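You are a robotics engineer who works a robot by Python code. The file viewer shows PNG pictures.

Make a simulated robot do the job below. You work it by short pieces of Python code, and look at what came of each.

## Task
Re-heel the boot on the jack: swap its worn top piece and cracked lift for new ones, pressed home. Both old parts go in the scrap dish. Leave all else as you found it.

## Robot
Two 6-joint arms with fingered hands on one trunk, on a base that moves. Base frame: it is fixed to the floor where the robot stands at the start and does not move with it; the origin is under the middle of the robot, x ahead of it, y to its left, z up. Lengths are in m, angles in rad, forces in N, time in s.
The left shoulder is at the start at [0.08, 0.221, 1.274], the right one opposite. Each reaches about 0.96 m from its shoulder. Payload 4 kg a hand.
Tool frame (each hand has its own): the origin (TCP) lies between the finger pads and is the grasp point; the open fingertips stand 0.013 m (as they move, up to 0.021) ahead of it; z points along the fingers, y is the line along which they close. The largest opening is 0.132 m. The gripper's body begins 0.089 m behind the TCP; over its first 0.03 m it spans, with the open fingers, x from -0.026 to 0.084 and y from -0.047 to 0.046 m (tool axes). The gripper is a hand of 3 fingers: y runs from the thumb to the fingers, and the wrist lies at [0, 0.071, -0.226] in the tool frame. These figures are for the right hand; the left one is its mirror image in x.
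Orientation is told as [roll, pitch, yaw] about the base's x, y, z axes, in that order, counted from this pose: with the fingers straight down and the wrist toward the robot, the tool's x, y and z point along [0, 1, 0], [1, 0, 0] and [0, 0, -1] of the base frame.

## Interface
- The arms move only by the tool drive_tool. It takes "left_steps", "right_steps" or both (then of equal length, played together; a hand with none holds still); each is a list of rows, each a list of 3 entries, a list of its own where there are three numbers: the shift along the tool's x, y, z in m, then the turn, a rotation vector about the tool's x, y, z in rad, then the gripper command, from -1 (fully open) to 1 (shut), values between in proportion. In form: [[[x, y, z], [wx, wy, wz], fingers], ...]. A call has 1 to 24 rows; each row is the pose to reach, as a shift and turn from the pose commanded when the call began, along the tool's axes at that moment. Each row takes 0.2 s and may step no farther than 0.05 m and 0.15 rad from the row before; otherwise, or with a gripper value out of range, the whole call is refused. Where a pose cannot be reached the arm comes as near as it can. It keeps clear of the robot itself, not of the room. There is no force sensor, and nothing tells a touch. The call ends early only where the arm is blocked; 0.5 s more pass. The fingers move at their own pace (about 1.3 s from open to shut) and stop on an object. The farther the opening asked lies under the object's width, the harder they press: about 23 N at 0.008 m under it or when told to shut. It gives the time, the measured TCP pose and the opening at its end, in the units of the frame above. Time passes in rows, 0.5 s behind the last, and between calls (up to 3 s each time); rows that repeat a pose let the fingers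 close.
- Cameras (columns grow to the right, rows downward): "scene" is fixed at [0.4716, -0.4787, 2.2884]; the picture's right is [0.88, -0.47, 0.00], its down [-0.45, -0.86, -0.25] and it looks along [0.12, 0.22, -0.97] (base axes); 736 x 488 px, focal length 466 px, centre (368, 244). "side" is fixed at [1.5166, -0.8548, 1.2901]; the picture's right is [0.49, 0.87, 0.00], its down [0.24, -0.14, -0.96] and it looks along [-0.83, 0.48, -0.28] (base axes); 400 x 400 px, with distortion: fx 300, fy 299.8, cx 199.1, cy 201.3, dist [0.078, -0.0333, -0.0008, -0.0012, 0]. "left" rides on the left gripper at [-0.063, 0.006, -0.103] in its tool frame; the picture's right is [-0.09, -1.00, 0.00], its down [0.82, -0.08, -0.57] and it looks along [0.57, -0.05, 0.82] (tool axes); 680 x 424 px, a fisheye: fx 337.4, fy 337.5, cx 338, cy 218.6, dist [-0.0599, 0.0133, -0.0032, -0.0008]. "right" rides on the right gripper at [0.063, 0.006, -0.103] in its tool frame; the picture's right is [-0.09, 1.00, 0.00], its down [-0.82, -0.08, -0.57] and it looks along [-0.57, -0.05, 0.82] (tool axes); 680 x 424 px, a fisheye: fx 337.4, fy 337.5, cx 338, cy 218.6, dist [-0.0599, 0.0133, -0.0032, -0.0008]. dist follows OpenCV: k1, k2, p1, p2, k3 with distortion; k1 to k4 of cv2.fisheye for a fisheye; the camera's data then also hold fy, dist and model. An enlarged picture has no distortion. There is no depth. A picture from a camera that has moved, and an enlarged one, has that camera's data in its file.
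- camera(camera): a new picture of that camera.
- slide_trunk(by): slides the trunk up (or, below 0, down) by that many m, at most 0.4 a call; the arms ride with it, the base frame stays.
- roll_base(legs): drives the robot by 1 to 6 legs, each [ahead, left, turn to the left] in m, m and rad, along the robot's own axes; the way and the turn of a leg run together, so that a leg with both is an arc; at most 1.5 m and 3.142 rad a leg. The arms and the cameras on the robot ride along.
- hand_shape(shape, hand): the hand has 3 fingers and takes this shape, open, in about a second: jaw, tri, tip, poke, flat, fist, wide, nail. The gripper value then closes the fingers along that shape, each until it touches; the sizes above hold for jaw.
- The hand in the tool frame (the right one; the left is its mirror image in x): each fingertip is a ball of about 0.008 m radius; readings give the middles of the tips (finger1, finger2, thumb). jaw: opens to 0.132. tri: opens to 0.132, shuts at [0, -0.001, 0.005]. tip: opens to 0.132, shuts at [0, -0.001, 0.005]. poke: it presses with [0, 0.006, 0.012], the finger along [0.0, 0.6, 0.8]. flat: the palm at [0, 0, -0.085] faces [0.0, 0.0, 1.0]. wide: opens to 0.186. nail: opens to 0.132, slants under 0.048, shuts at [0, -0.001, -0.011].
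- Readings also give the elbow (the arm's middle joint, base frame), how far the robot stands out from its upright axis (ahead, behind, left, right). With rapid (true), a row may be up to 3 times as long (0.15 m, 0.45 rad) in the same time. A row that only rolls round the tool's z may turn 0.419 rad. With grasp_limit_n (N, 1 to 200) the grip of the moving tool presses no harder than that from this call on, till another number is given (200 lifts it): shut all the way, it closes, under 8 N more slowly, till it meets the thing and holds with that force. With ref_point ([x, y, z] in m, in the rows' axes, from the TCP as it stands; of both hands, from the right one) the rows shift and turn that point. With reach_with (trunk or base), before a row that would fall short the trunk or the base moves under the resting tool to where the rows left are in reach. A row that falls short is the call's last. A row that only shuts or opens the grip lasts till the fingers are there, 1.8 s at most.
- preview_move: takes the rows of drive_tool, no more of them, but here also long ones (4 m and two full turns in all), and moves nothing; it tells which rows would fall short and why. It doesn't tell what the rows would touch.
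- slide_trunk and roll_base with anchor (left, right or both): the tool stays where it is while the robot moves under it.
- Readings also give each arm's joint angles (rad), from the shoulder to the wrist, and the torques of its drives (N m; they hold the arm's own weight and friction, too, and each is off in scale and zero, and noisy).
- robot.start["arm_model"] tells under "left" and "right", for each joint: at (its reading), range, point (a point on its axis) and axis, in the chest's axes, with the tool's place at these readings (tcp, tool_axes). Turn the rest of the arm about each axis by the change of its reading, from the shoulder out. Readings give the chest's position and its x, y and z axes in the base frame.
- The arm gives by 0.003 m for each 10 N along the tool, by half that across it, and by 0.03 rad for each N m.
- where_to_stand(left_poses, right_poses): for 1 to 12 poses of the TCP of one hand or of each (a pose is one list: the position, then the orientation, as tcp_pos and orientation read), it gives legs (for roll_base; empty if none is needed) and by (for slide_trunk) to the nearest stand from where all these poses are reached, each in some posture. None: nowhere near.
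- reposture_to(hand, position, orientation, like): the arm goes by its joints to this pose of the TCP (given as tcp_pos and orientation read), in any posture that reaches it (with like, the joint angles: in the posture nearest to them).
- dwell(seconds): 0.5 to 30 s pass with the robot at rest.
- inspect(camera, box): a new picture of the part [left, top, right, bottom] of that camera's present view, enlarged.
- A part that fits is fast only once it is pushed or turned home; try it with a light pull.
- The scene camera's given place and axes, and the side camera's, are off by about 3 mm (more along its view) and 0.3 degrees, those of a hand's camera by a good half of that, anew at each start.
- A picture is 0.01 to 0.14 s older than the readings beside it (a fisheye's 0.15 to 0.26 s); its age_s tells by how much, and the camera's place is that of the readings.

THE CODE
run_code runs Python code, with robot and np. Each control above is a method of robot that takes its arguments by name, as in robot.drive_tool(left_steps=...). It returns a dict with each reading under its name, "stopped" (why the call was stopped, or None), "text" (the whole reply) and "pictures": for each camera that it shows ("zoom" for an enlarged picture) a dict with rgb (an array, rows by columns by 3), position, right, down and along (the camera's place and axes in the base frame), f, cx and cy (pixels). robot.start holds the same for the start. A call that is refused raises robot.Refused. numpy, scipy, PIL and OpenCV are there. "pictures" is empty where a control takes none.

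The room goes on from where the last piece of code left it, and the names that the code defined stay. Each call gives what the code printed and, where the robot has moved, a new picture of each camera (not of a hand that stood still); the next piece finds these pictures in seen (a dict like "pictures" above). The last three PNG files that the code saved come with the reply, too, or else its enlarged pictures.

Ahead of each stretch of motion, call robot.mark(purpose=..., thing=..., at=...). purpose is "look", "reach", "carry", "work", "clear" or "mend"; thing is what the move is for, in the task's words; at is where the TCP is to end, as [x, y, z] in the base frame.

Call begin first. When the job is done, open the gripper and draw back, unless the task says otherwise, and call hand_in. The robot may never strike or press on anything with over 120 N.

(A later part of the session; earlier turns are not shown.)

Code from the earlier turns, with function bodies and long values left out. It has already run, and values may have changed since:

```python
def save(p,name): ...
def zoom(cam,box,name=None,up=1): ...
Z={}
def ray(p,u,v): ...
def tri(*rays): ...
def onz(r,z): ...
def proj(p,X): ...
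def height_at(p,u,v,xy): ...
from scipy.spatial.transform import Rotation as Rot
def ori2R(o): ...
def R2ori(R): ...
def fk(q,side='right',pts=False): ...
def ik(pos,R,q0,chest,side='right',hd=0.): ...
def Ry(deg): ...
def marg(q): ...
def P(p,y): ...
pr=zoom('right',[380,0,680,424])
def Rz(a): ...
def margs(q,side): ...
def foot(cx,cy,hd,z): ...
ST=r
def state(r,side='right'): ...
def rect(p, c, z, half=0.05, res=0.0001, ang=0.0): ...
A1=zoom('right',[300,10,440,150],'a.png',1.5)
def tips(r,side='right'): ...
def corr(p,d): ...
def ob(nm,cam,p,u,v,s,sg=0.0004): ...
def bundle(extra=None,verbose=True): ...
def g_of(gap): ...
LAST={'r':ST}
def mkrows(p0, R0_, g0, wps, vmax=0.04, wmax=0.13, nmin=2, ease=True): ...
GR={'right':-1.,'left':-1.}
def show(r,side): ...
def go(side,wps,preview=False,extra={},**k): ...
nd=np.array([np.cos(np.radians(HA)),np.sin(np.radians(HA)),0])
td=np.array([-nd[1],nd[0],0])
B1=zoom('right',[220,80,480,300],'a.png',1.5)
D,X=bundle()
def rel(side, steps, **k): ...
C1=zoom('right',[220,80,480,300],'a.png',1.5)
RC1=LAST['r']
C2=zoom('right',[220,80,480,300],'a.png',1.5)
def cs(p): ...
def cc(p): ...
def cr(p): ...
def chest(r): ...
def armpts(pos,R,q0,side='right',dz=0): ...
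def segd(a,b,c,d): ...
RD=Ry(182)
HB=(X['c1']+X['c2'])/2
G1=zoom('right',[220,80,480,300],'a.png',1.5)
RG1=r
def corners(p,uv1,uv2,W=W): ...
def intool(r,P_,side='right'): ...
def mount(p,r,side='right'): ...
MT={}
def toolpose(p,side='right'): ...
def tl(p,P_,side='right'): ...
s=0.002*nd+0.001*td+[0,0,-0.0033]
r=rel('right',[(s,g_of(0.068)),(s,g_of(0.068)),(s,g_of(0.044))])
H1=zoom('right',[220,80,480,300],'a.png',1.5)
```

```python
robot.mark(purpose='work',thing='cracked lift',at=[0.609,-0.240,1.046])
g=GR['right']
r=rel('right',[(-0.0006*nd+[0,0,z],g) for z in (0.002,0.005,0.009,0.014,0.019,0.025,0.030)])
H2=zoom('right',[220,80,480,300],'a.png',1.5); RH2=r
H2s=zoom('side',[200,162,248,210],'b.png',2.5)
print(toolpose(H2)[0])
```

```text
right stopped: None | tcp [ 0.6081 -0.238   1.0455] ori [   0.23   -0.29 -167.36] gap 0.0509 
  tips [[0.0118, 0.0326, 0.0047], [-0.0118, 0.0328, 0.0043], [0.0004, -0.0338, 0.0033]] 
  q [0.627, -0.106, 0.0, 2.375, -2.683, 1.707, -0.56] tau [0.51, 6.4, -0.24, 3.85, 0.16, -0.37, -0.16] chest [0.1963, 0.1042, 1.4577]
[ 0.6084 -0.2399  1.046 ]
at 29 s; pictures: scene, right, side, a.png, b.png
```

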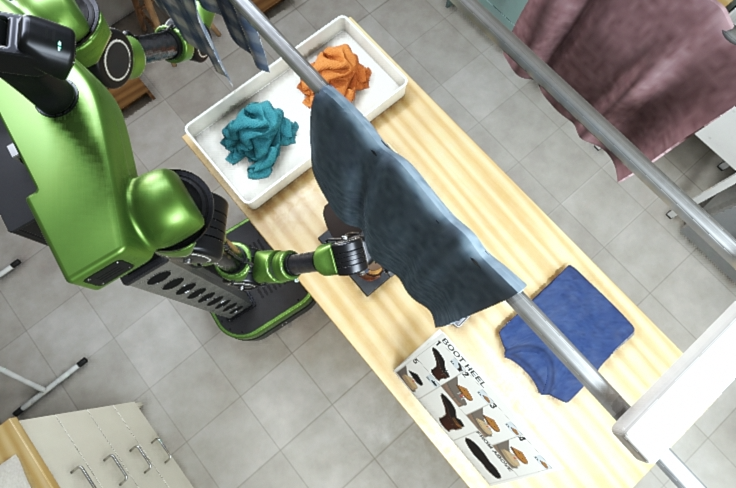

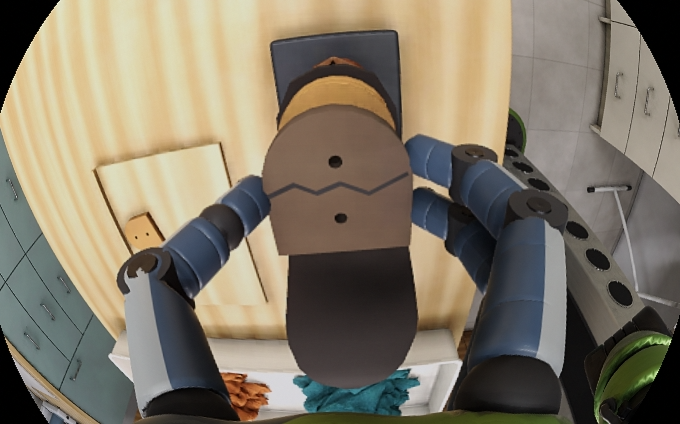

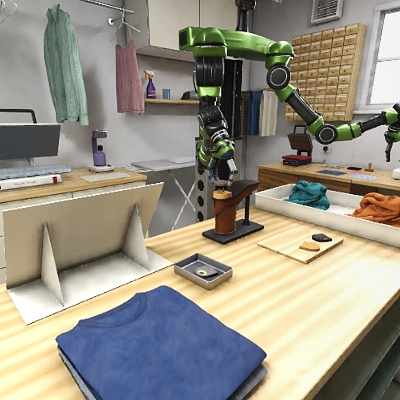

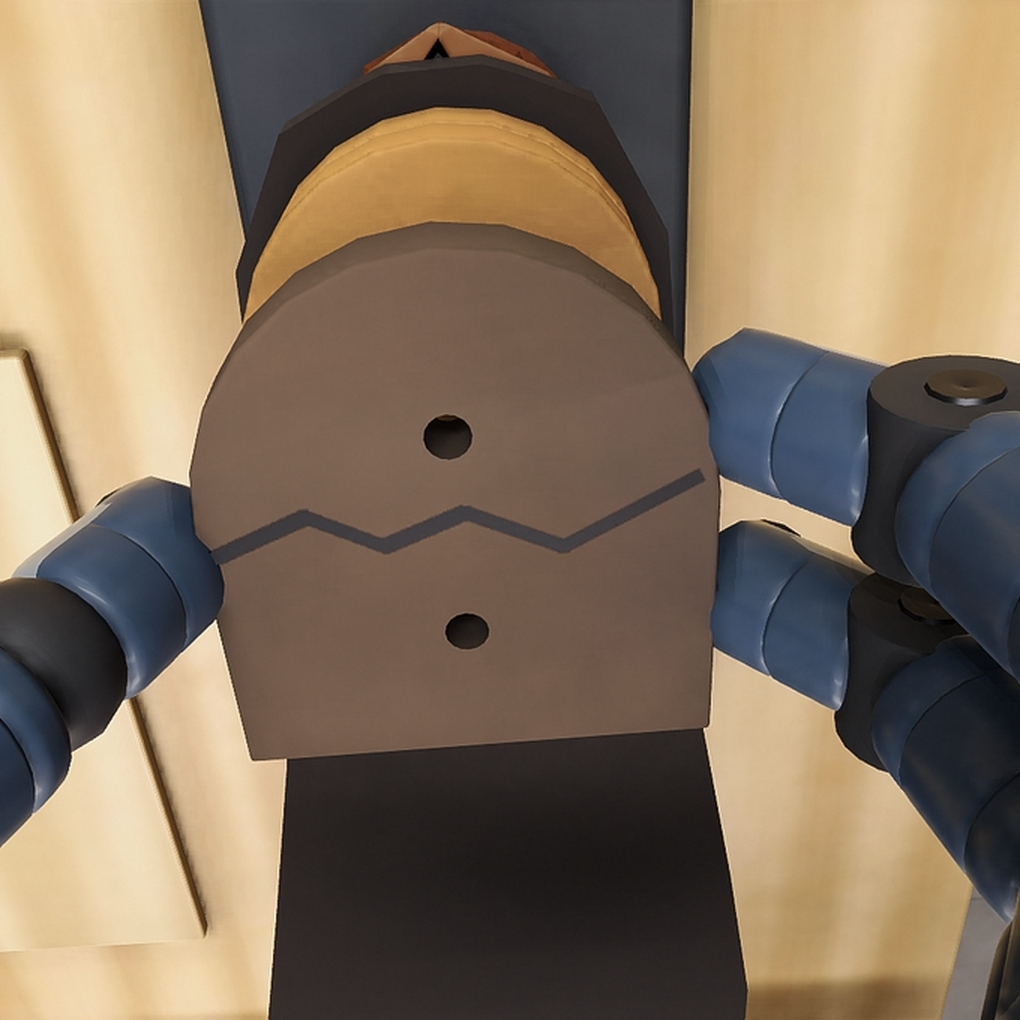

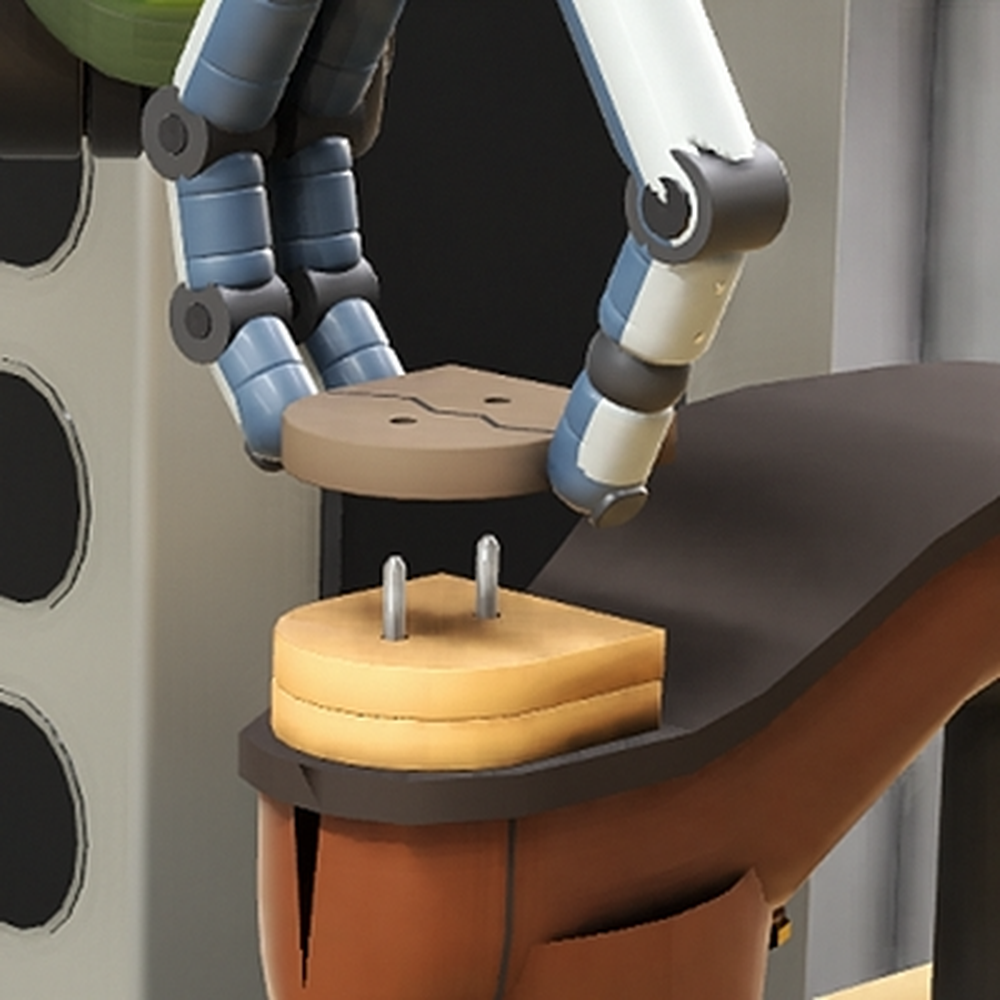

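```python
g=GR['right']; DP2=np.array([0.817,-0.435,0.847])
w=[([0.66,-0.285,1.056],Ry(190),g),([0.775,-0.39,0.99],Ry(184),g),(DP2+[0,0,0.05],RD,g),(DP2,RD,g,0.02)]
robot.mark(purpose='carry',thing='cracked lift',at=DP2.tolist())
r=go('right',w)
zoom('side',[160,215,250,305],'b.png',2.5)
boot=np.array([HB+a*nd+b*td+[0,0,0.002] for a in np.linspace(-0.048,0.048,7) for b in np.linspace(-0.07,0.2,16)])
def ptseg(Pc,a,b):
    t=np.clip((Pc-a)@(b-a)/((b-a)@(b-a)),0,1); return np.linalg.norm(Pc-(a+t[:,None]*(b-a)),axis=1).min()
def check(side,wps,q=None,start=None,**k):
    p,R=state(LAST['r'],side) if start is None else start
    rows=mkrows(p,R,GR[side],wps,**k); q=LAST['r'][side+'_joint angles'] if q is None else q
    for row in rows:
        q,e,Pn=armpts(p+R@row[0],R@Rot.from_rotvec(row[1]).as_matrix(),q,side)
        print((p+R@row[0]).round(3),q.round(2),round(e,4),'boot',round(min(ptseg(boot,Pn[3],Pn[4]),ptseg(boot,Pn[4],Pn[5])),3),'elbow',Pn[3].round(2))
    return q
LD=(X['h2']-X['h1']); LD[2]=0; LD/=np.linalg.norm(LD); la=np.degrees(np.arctan2(LD[1],LD[0])); print(la)
LG=X['h1']+LD*(0.026-0.0162); print(LG)
RL=Ry(la-90)
w2=[(DP2+[0,0,0.05],RD,g,0.03),([0.84,-0.33,0.98],Ry(205),g),([0.86,-0.15,0.98],Ry(255),g),(LG+[0,0,0.05],RL,g),(LG+[0,0,0.005],RL,g)]
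check('right',w2)
```

```text
right stopped: None | tcp [ 0.8184 -0.4373  0.8485] ori [  -0.4     0.29 -177.85] gap 0.0508 
  tips [[0.0118, 0.0326, 0.0047], [-0.0118, 0.0328, 0.0043], [-0.0003, -0.0332, 0.0029]] 
  q [0.728, 0.538, 0.0, 0.906, -2.606, 0.932, -0.883] tau [-0.72, 19.54, -0.33, 4.46, 0.25, -0.48, -0.12] chest [0.198, 0.1032, 1.4575]
22.776111579526148
[ 0.8513 -0.0238  0.8382]
[ 0.818 -0.437  0.863] [ 0.72  0.53  0.    0.97 -2.64  0.97 -0.84] 0.0 boot 0.079 elbow [ 0.47 -0.24  1.15]
[ 0.817 -0.436  0.889] [ 0.72  0.51  0.    1.07 -2.67  1.05 -0.79] 0.0 boot 0.085 elbow [ 0.47 -0.24  1.15]
[ 0.818 -0.429  0.913] [ 0.71  0.5   0.    1.16 -2.68  1.12 -0.76] 0.0 boot 0.091 elbow [ 0.47 -0.23  1.15]
[ 0.824 -0.405  0.941] [ 0.68  0.48  0.    1.27 -2.67  1.23 -0.77] 0.0 boot 0.097 elbow [ 0.47 -0.23  1.14]
[ 0.832 -0.372  0.965] [ 0.63  0.47  0.    1.35 -2.65  1.33 -0.8 ] 0.0 boot 0.104 elbow [ 0.47 -0.22  1.14]
[ 0.838 -0.339  0.979] [ 0.58  0.47  0.    1.39 -2.61  1.41 -0.85] 0.0 boot 0.109 elbow [ 0.48 -0.21  1.14]
[ 0.842 -0.314  0.98 ] [ 0.55  0.47  0.    1.4  -2.58  1.45 -0.91] 0.0 boot 0.108 elbow [ 0.48 -0.2   1.14]
[ 0.846 -0.29   0.98 ] [ 0.51  0.47  0.    1.4  -2.56  1.48 -0.97] 0.0 boot 0.108 elbow [ 0.48 -0.19  1.14]
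[ 0.85  -0.267  0.98 ] [ 0.47  0.47  0.    1.4  -2.53  1.52 -1.03] 0.0 boot 0.108 elbow [ 0.48 -0.19  1.14]
[ 0.853 -0.244  0.98 ] [ 0.44  0.47  0.    1.39 -2.51  1.56 -1.09] 0.0 boot 0.11 elbow [ 0.49 -0.18  1.14]
[ 0.856 -0.221  0.98 ] [ 0.4   0.48  0.    1.38 -2.48  1.6  -1.15] 0.0 boot 0.11 elbow [ 0.49 -0.17  1.14]
[ 0.858 -0.199  0.98 ] [ 0.37  0.49  0.    1.36 -2.47  1.64 -1.21] 0.0 boot 0.112 elbow [ 0.5  -0.17  1.15]
[ 0.859 -0.177  0.98 ] [ 0.33  0.5   0.    1.35 -2.45  1.69 -1.27] 0.0 boot 0.113 elbow [ 0.5  -0.16  1.15]
[ 0.86  -0.155  0.98 ] [ 0.29  0.51  0.    1.33 -2.44  1.73 -1.33] 0.0 boot 0.115 elbow [ 0.51 -0.15  1.15]
[ 0.86  -0.131  0.978] [ 0.25  0.52  0.    1.31 -2.43  1.77 -1.4 ] 0.0 boot 0.115 elbow [ 0.51 -0.15  1.15]
[ 0.858 -0.104  0.969] [ 0.2   0.53  0.    1.26 -2.43  1.8  -1.49] 0.0 boot 0.114 elbow [ 0.52 -0.14  1.15]
[ 0.856 -0.076  0.955] [ 0.15  0.55  0.    1.2  -2.43  1.82 -1.6 ] 0.0 boot 0.111 elbow [ 0.52 -0.12  1.16]
[ 0.854 -0.051  0.936] [ 0.11  0.56  0.    1.11 -2.45  1.83 -1.71] 0.0 boot 0.108 elbow [ 0.53 -0.11  1.16]
[ 0.852 -0.033  0.915] [ 0.07  0.58  0.    1.02 -2.47  1.81 -1.81] 0.0 boot 0.106 elbow [ 0.53 -0.11  1.17]
[ 0.851 -0.024  0.892] [ 0.05  0.6   0.    0.92 -2.48  1.76 -1.88] 0.0 boot 0.102 elbow [ 0.54 -0.1   1.17]
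[ 0.851 -0.024  0.862] [ 0.05  0.63  0.    0.78 -2.49  1.68 -1.95] 0.0 boot 0.098 elbow [ 0.55 -0.1   1.18]
[ 0.851 -0.024  0.843] [ 0.05  0.66  0.    0.67 -2.5   1.61 -2.  ] 0.0 boot 0.099 elbow [ 0.56 -0.1   1.19]
at 33 s; pictures: scene, right, side, b.png
```

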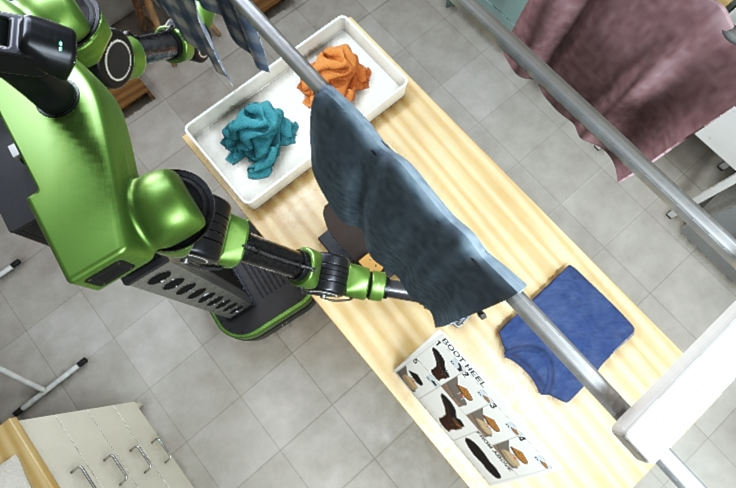

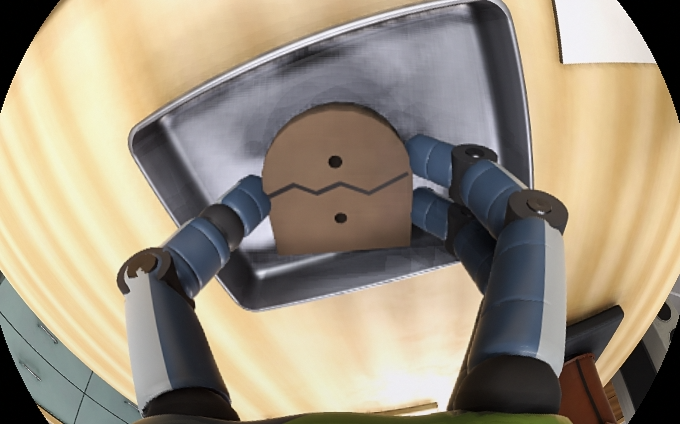

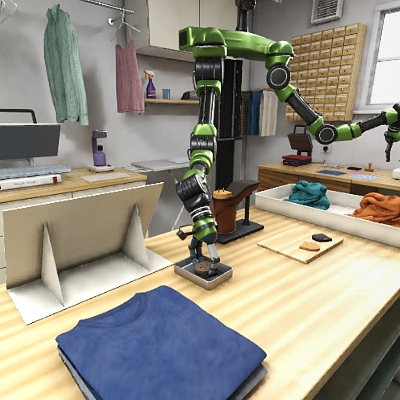

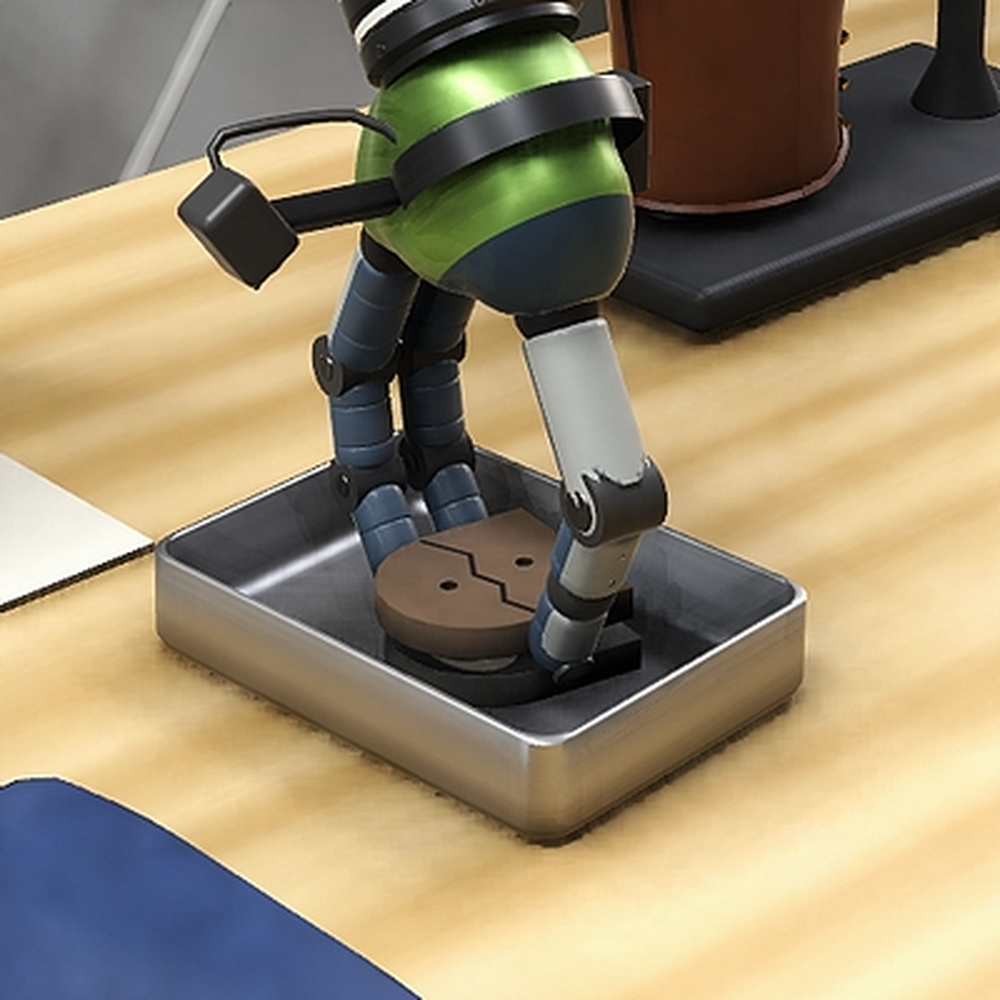

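```python
robot.mark(purpose='clear',thing='cracked lift',at=[0.818,-0.437,0.846])
r=rel('right',[([0,0,-0.0025],GR['right']),([0,0,-0.0025],g_of(0.066))])
g=g_of(0.066); g2=g_of(0.076)
w2=[(DP2+[0,0,0.05],RD,g,0.03),([0.84,-0.33,0.97],Ry(207),g2),([0.86,-0.15,0.97],Ry(260),g2),(LG+[0,0,0.06],RL,g2),(LG+[0,0,0.024],RL,g2,0.025)]
go('right',w2,preview=True)
robot.mark(purpose='reach',thing='new lift',at=(LG+[0,0,0.005]).tolist())
r=go('right',w2); RI1=r
I1=zoom('right',[200,60,500,320],'a.png',1.5)
I1s=zoom('side',[282,205,342,265],'b.png',2.5)
zoom('side',[165,235,245,305],'c.png',2)
```

```text
right stopped: None | tcp [ 0.8183 -0.4353  0.8451] ori [  -0.34    0.4  -177.9 ] gap 0.065 
  tips [[0.0122, 0.0409, 0.0049], [-0.0123, 0.0405, 0.0046], [-0.0007, -0.0419, 0.0038]] 
  q [0.728, 0.538, 0.0, 0.899, -2.602, 0.927, -0.888] tau [-0.5, 18.4, -0.07, 5.05, 0.09, -0.19, -0.14] chest [0.1982, 0.1032, 1.4575]
23 every row is in reach
right fingertips at the last pose, as now bent (base frame): [[0.878, -0.057, 0.857], [0.856, -0.066, 0.857], [0.835, 0.015, 0.857]]
right stopped: None | tcp [ 0.8522 -0.0247  0.8599] ori [ -0.23  -0.23 -67.61] gap 0.0753 
  tips [[0.0118, 0.0462, 0.0048], [-0.0119, 0.0469, 0.0055], [-0.0001, -0.0475, 0.0044]] 
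  q [0.058, 0.632, 0.0, 0.782, -2.496, 1.674, -1.948] tau [0.22, 20.32, -0.39, 3.91, 0.26, 0.19, -0.2] chest [0.1976, 0.1056, 1.4581]
at 40 s; pictures: scene, right, side, a.png, b.png, c.png
```

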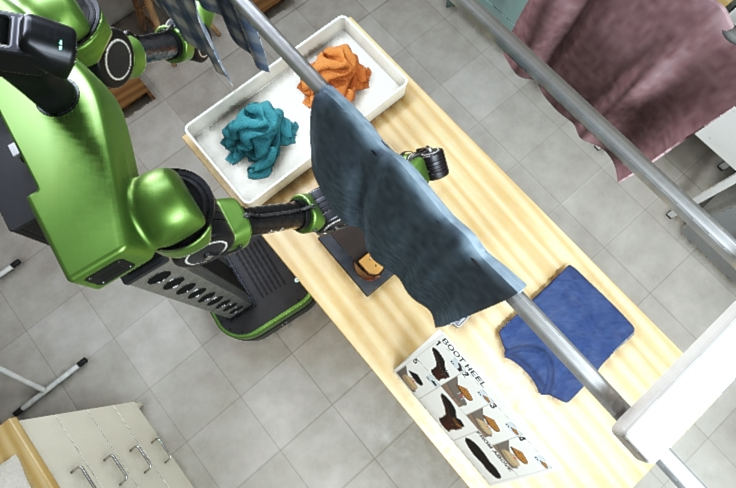

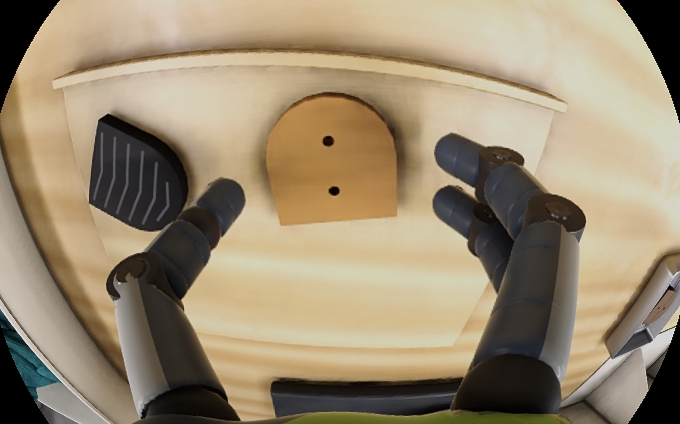

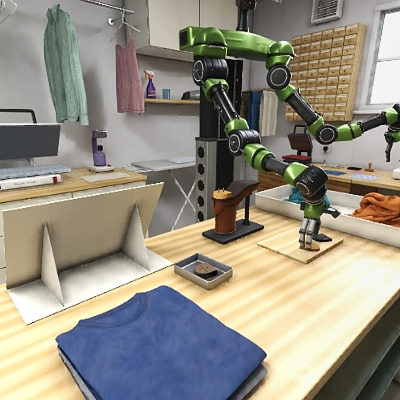

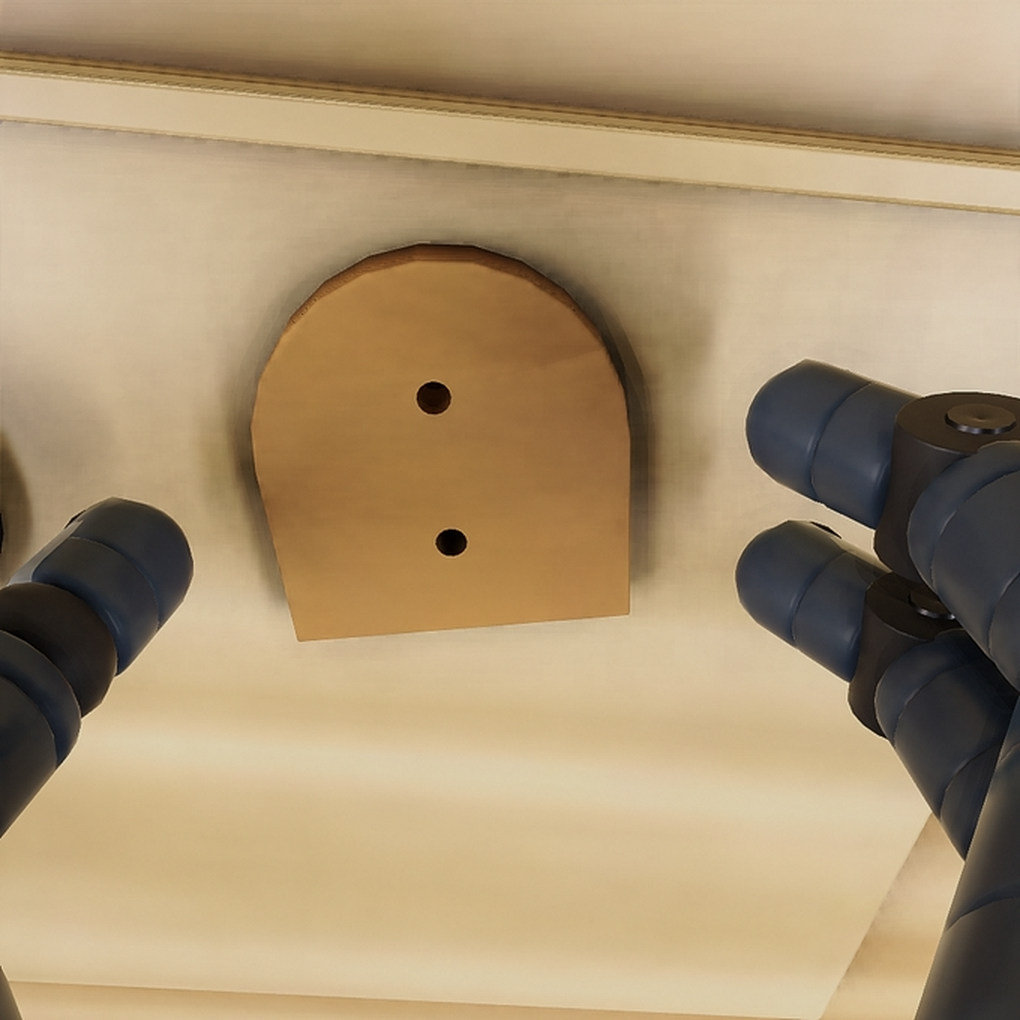

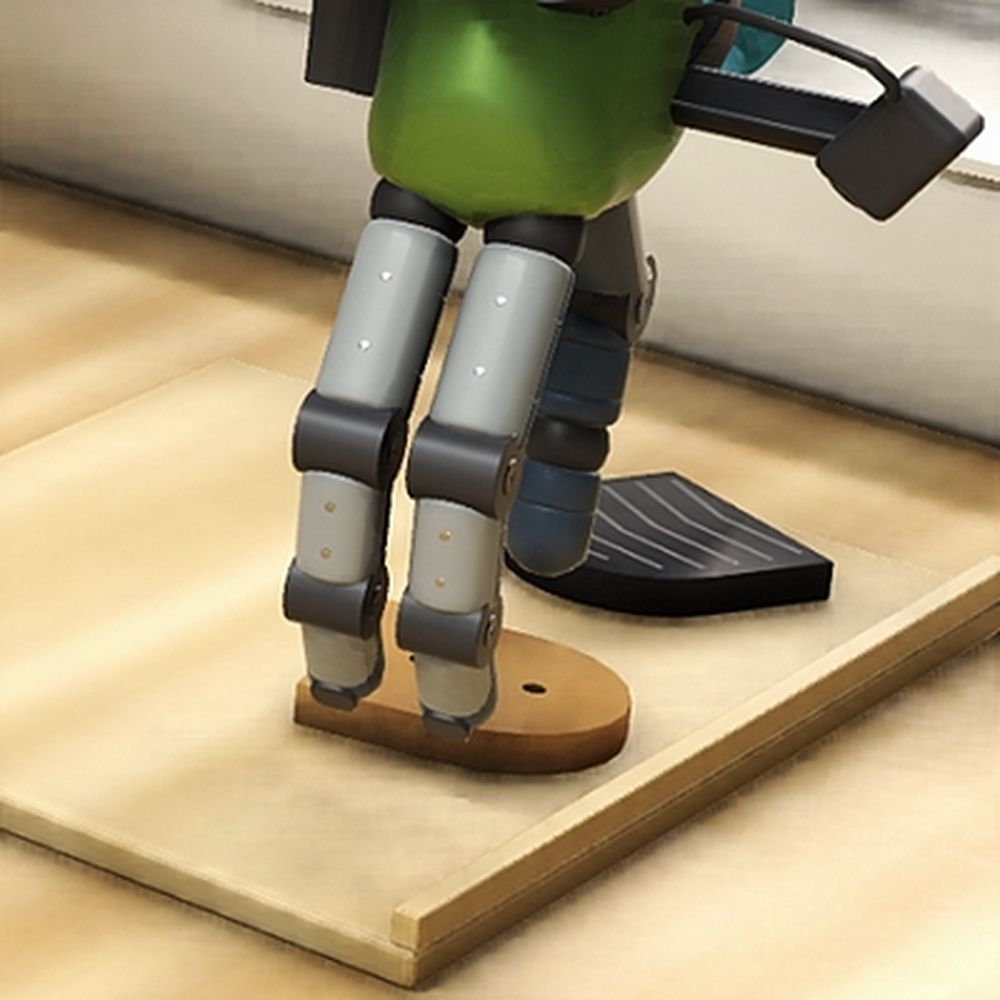

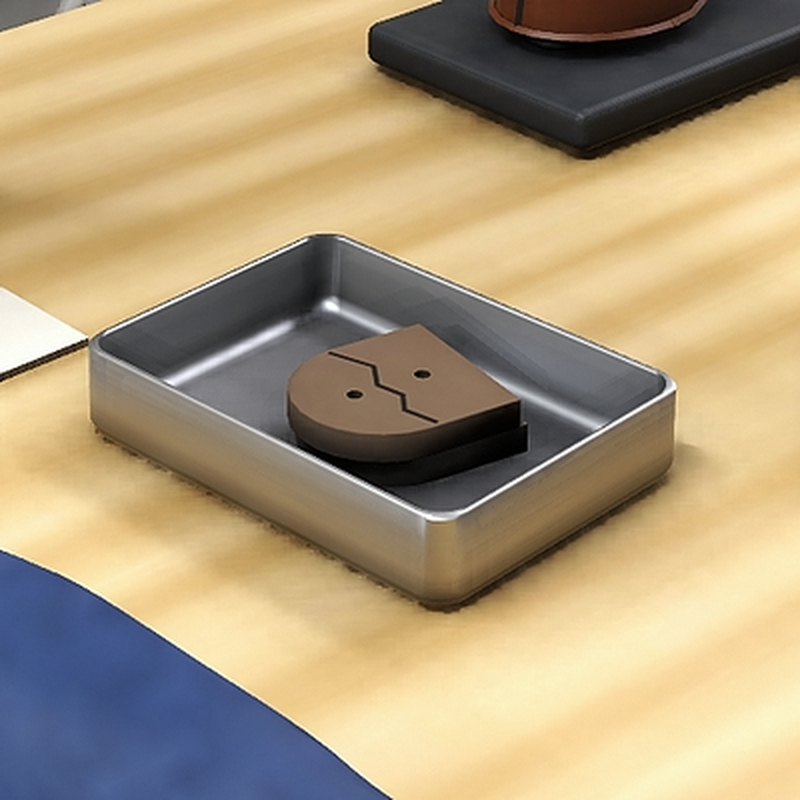

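```python
a,b=corners(cr(I1),(630/1.5,614/1.5),(299/1.5,641/1.5)); print(a,b,tl(I1,[a,b,(a+b)/2]),toolpose(I1)[0])
hh=[onz(ray(cr(I1),u/1.5,v/1.5),a[2]) for u,v in [(451,542),(433,398)]]; print(hh,tl(I1,hh),np.linalg.norm(hh[0]-hh[1]))
print('tri h',tri(ray(cr(I1),451/1.5,542/1.5),ray(cs(Z['sd_parts2']),234/2,431/2)),tri(ray(cr(I1),433/1.5,398/1.5),ray(cs(Z['sd_parts2']),364/2,464/2)))
a_,b_=corners(cr(H1),(711/1.5,726/1.5),(254/1.5,758/1.5)); print('old lift in grip',tl(H1,[a_,b_,(a_+b_)/2]))
I2=zoom('right',[70,100,210,240],'a.png',1.5)
I3=zoom('scene',[330,235,410,300],'b.png',1.5)
```

```text
[ 0.8386 -0.0594  0.8379] [ 0.8173 -0.0081  0.8379] [[-0.0275  0.0257  0.0216]
 [-0.0277 -0.0298  0.0215]
 [-0.0276 -0.0021  0.0216]] [ 0.8543 -0.0251  0.8594]
[array([ 0.8433, -0.0272,  0.8379]), array([ 0.8653, -0.018 ,  0.8379])] [[-0.0109 -0.0023  0.0215]
 [ 0.0129 -0.0024  0.0214]] 0.023871286027641762
tri h (array([ 0.8427, -0.0274,  0.838 ]), [0.0005615003286263519, 0.0005615003286264623]) (array([ 0.865 , -0.0182,  0.8382]), [0.0004837124743375363, 0.0004837124743375505])
old lift in grip [[-0.0271  0.0284 -0.0007]
 [-0.0266 -0.0271 -0.0009]
 [-0.0268  0.0006 -0.0008]]
at 40 s; pictures: a.png, b.png
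```

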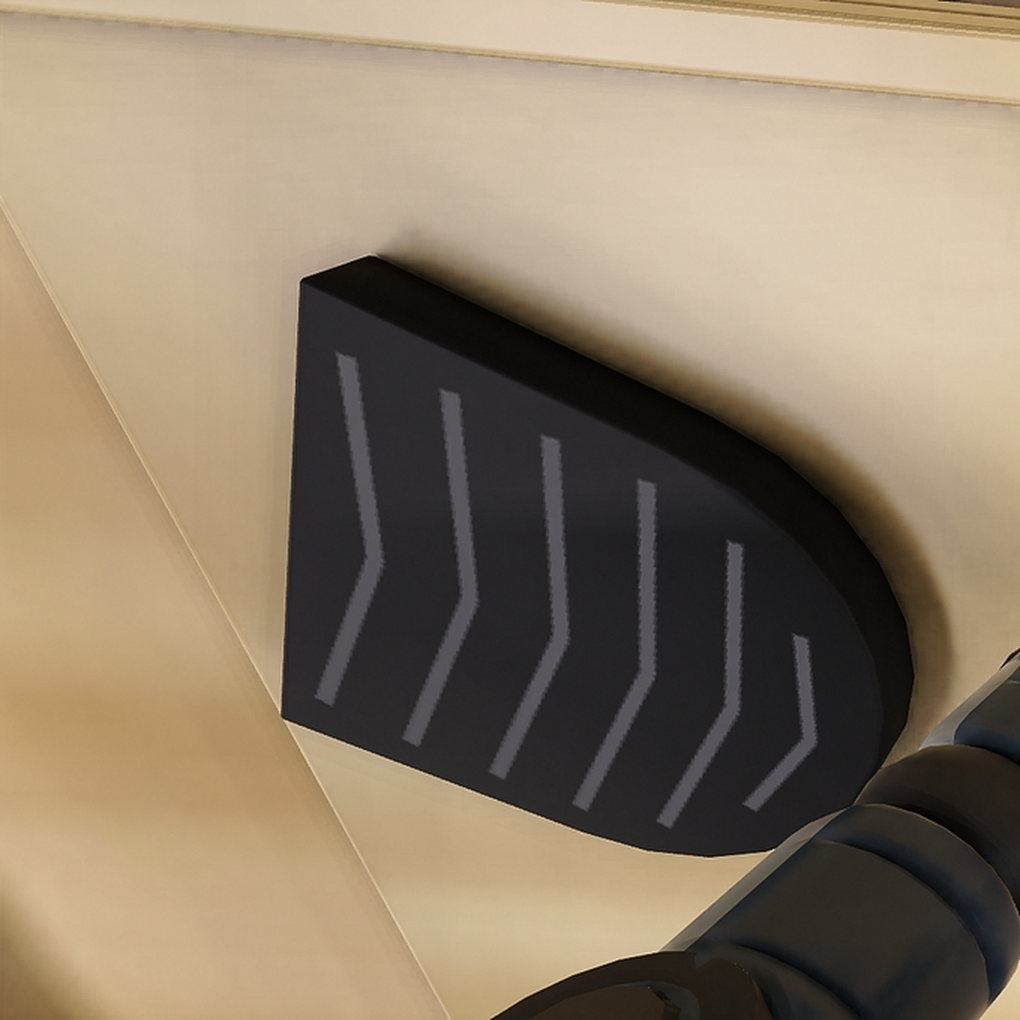

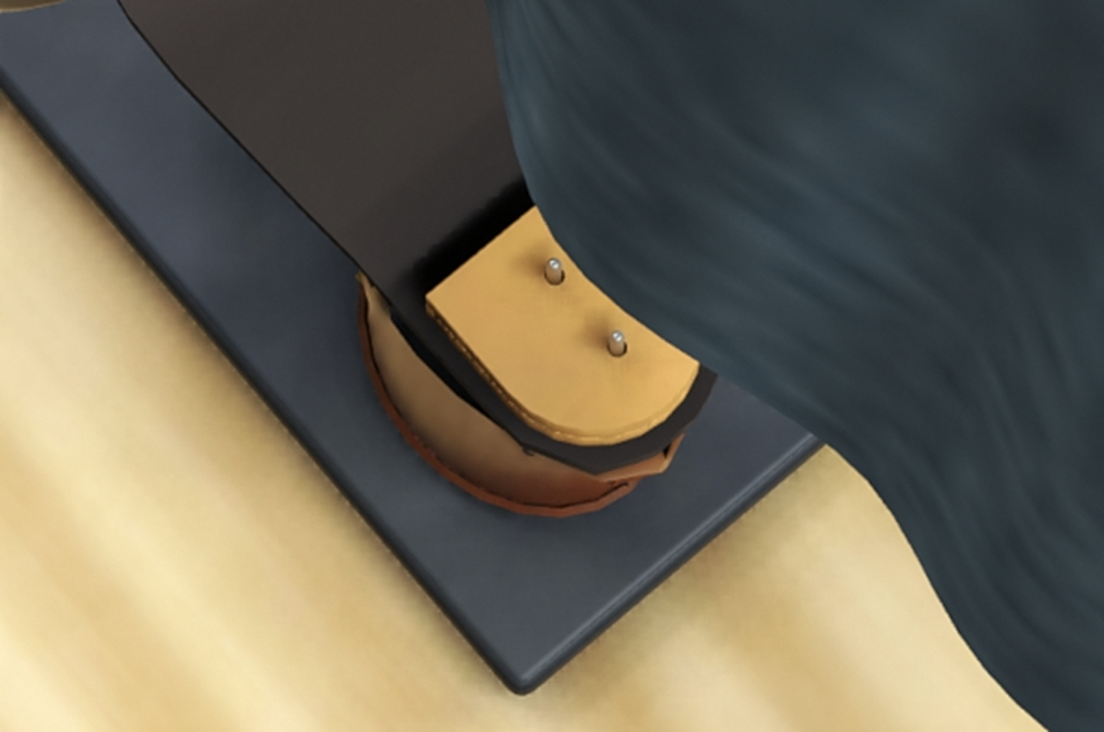

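```python
def relt(side,rows,**k):
    rows=[[list(map(float,a)),list(map(float,b)),float(c)] for a,b,c in rows]
    r=robot.drive_tool(**{side+'_steps':rows},**k); GR[side]=rows[-1][2]; LAST['r']=r; show(r,side); return r
ta,tb=corners(cr(I2),(284/1.5,717/1.5),(302/1.5,280/1.5)); print('top piece',ta,tb)
ta,tb=[tri(ray(cr(I2),u/1.5,v/1.5),ray(cs(Z['sd_parts2']),u2/2,v2/2)) for (u,v,u2,v2) in [(284,717,523,217),(302,280,705,319)]]; print(ta,tb)
robot.mark(purpose='reach',thing='new lift',at=[0.851,-0.023,0.843])
rv=[-0.017,0,0]
r=relt('right',[([-0.0015,-0.0026,0.008],rv,g_of(0.072)),([-0.0015,-0.0026,0.014],rv,g_of(0.068)),([-0.0015,-0.0026,0.0172],rv,g_of(0.066)),([-0.0015,-0.0026,0.0172],rv,g_of(0.066)),([-0.0015,-0.0026,0.0172],rv,g_of(0.044))])
J1=zoom('right',[220,80,480,300],'a.png',1.5); RJ1=r
J1s=zoom('side',[288,218,332,262],'b.png',2.5)
```

```text
top piece [0.7978 0.1087 0.8374] [0.8517 0.0957 0.8374]
(array([0.7976, 0.1083, 0.8378]), [0.0004789235263048217, 0.0004789235263049176]) (array([0.852 , 0.0943, 0.8387]), [0.0005463243619638987, 0.0005463243619640833])
right stopped: None | tcp [ 0.8501 -0.0222  0.8443] ori [ -0.46  -0.86 -66.92] gap 0.0519 
  tips [[0.0119, 0.0334, 0.0048], [-0.0117, 0.0345, 0.0044], [-0.0001, -0.0328, 0.0039]] 
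  q [0.049, 0.642, 0.0, 0.714, -2.51, 1.625, -1.981] tau [-0.19, 18.35, 0.16, 3.56, -0.01, 0.18, -0.12] chest [0.1974, 0.1057, 1.4581]
at 42 s; pictures: scene, right, side, a.png, b.png
```

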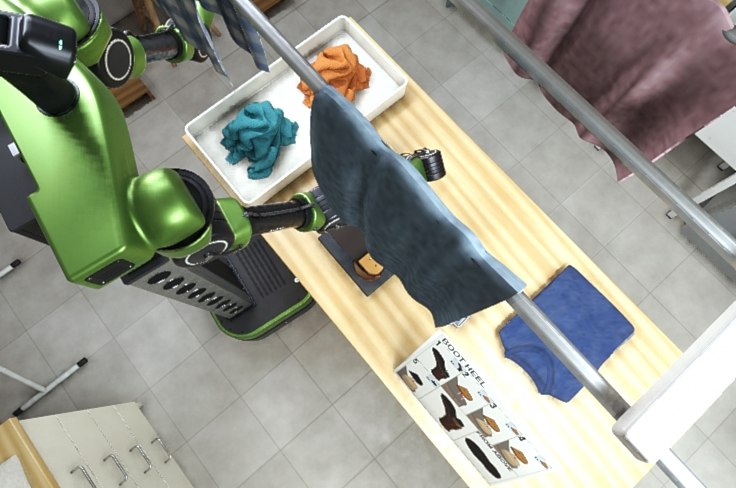

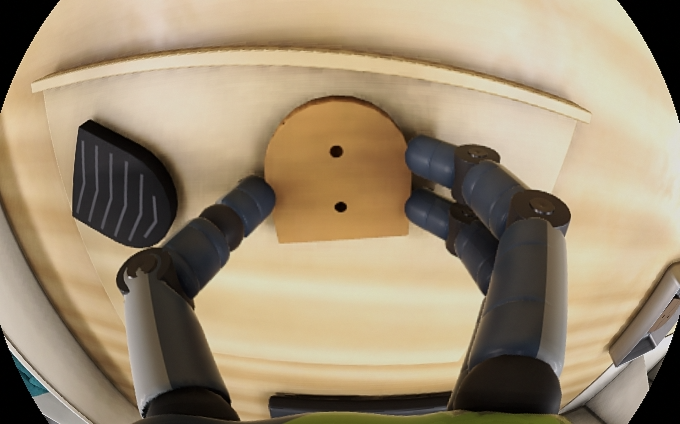

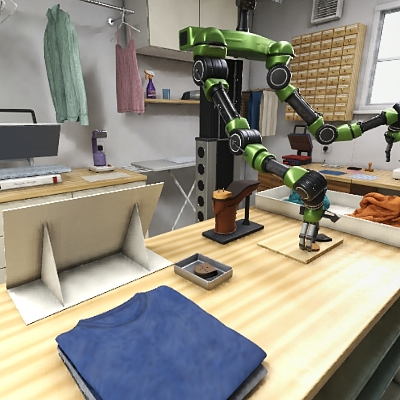

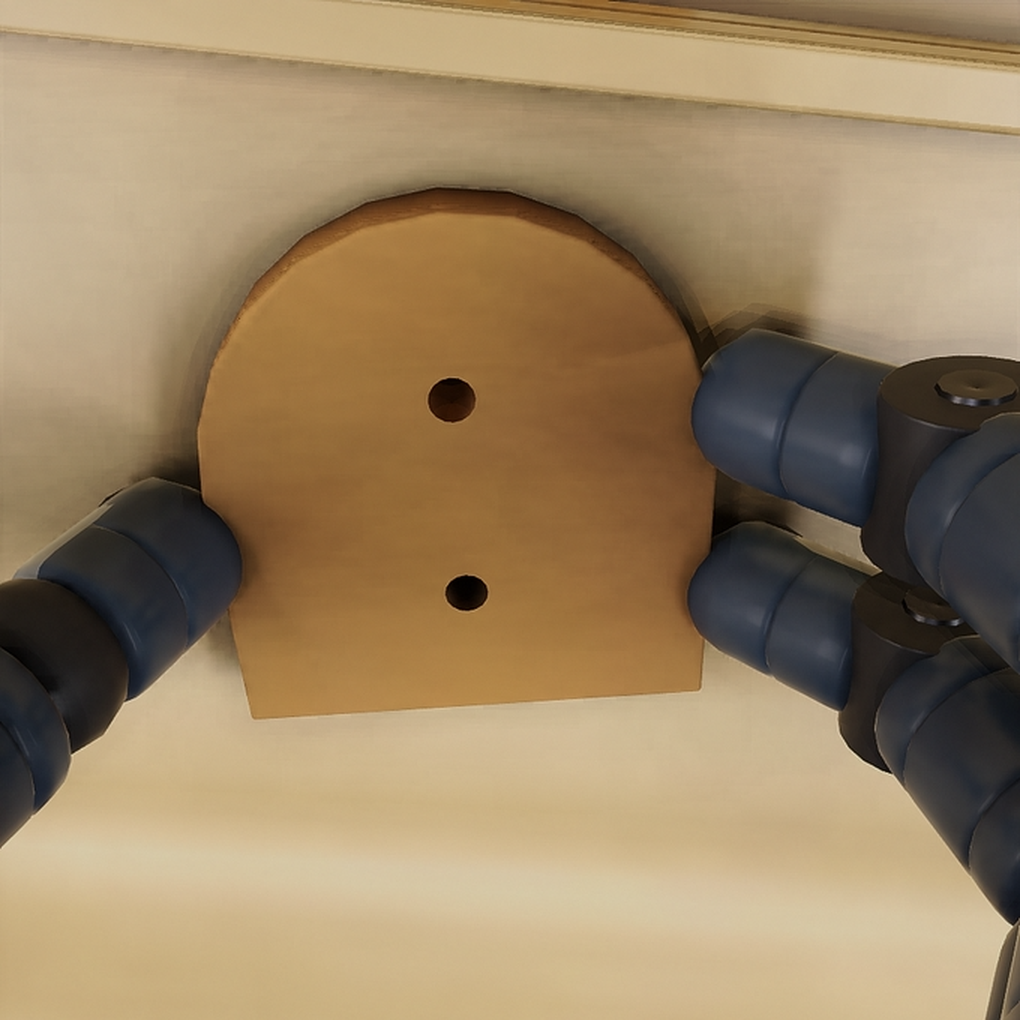

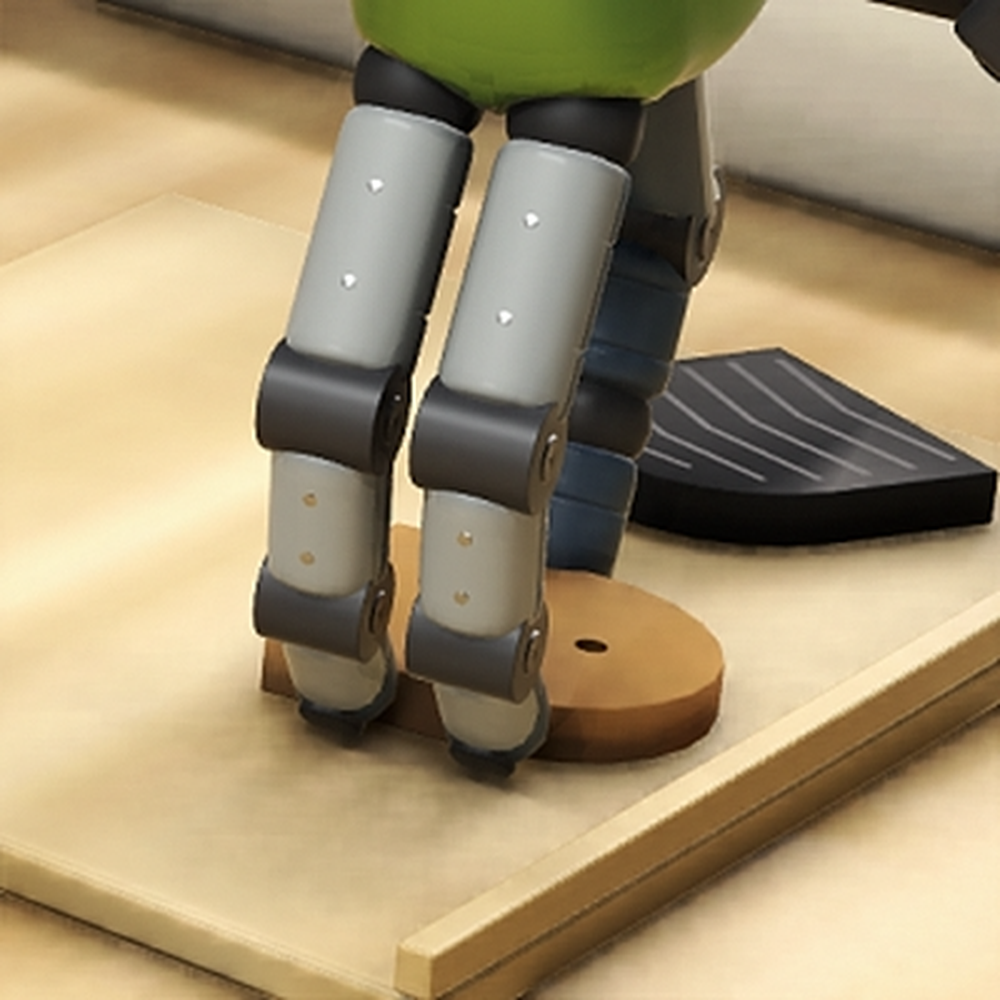

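```python
a,b=corners(cr(J1),(700/1.5,689/1.5),(254/1.5,719/1.5)); print(tl(J1,[a,b,(a+b)/2]),toolpose(J1)[0],a,b)
robot.mark(purpose='carry',thing='new lift',at=[0.609,-0.240,1.045])
g=GR['right']
r=rel('right',[([0,0,z],g) for z in (0.004,0.012,0.025)])
J2=zoom('right',[220,80,480,300],'a.png',1.5); RJ2=r
J2s=zoom('side',[288,218,332,262],'b.png',2.5)
```

```text
[[-0.0258  0.028   0.005 ]
 [-0.0247 -0.0275  0.0043]
 [-0.0252  0.0003  0.0046]] [ 0.8498 -0.0227  0.8433] [ 0.8369 -0.0587  0.8389] [ 0.8164 -0.0071  0.8389]
right stopped: None | tcp [ 0.847  -0.023   0.8696] ori [ -0.23  -0.92 -67.04] gap 0.0517 
  tips [[0.0119, 0.0334, 0.0048], [-0.012, 0.0333, 0.0047], [-0.0001, -0.0328, 0.0039]] 
  q [0.051, 0.597, 0.0, 0.874, -2.505, 1.717, -1.915] tau [-0.09, 19.18, -0.49, 4.87, 0.27, 0.26, -0.21] chest [0.1976, 0.1056, 1.4581]
at 44 s; pictures: scene, right, side, a.png, b.png
```

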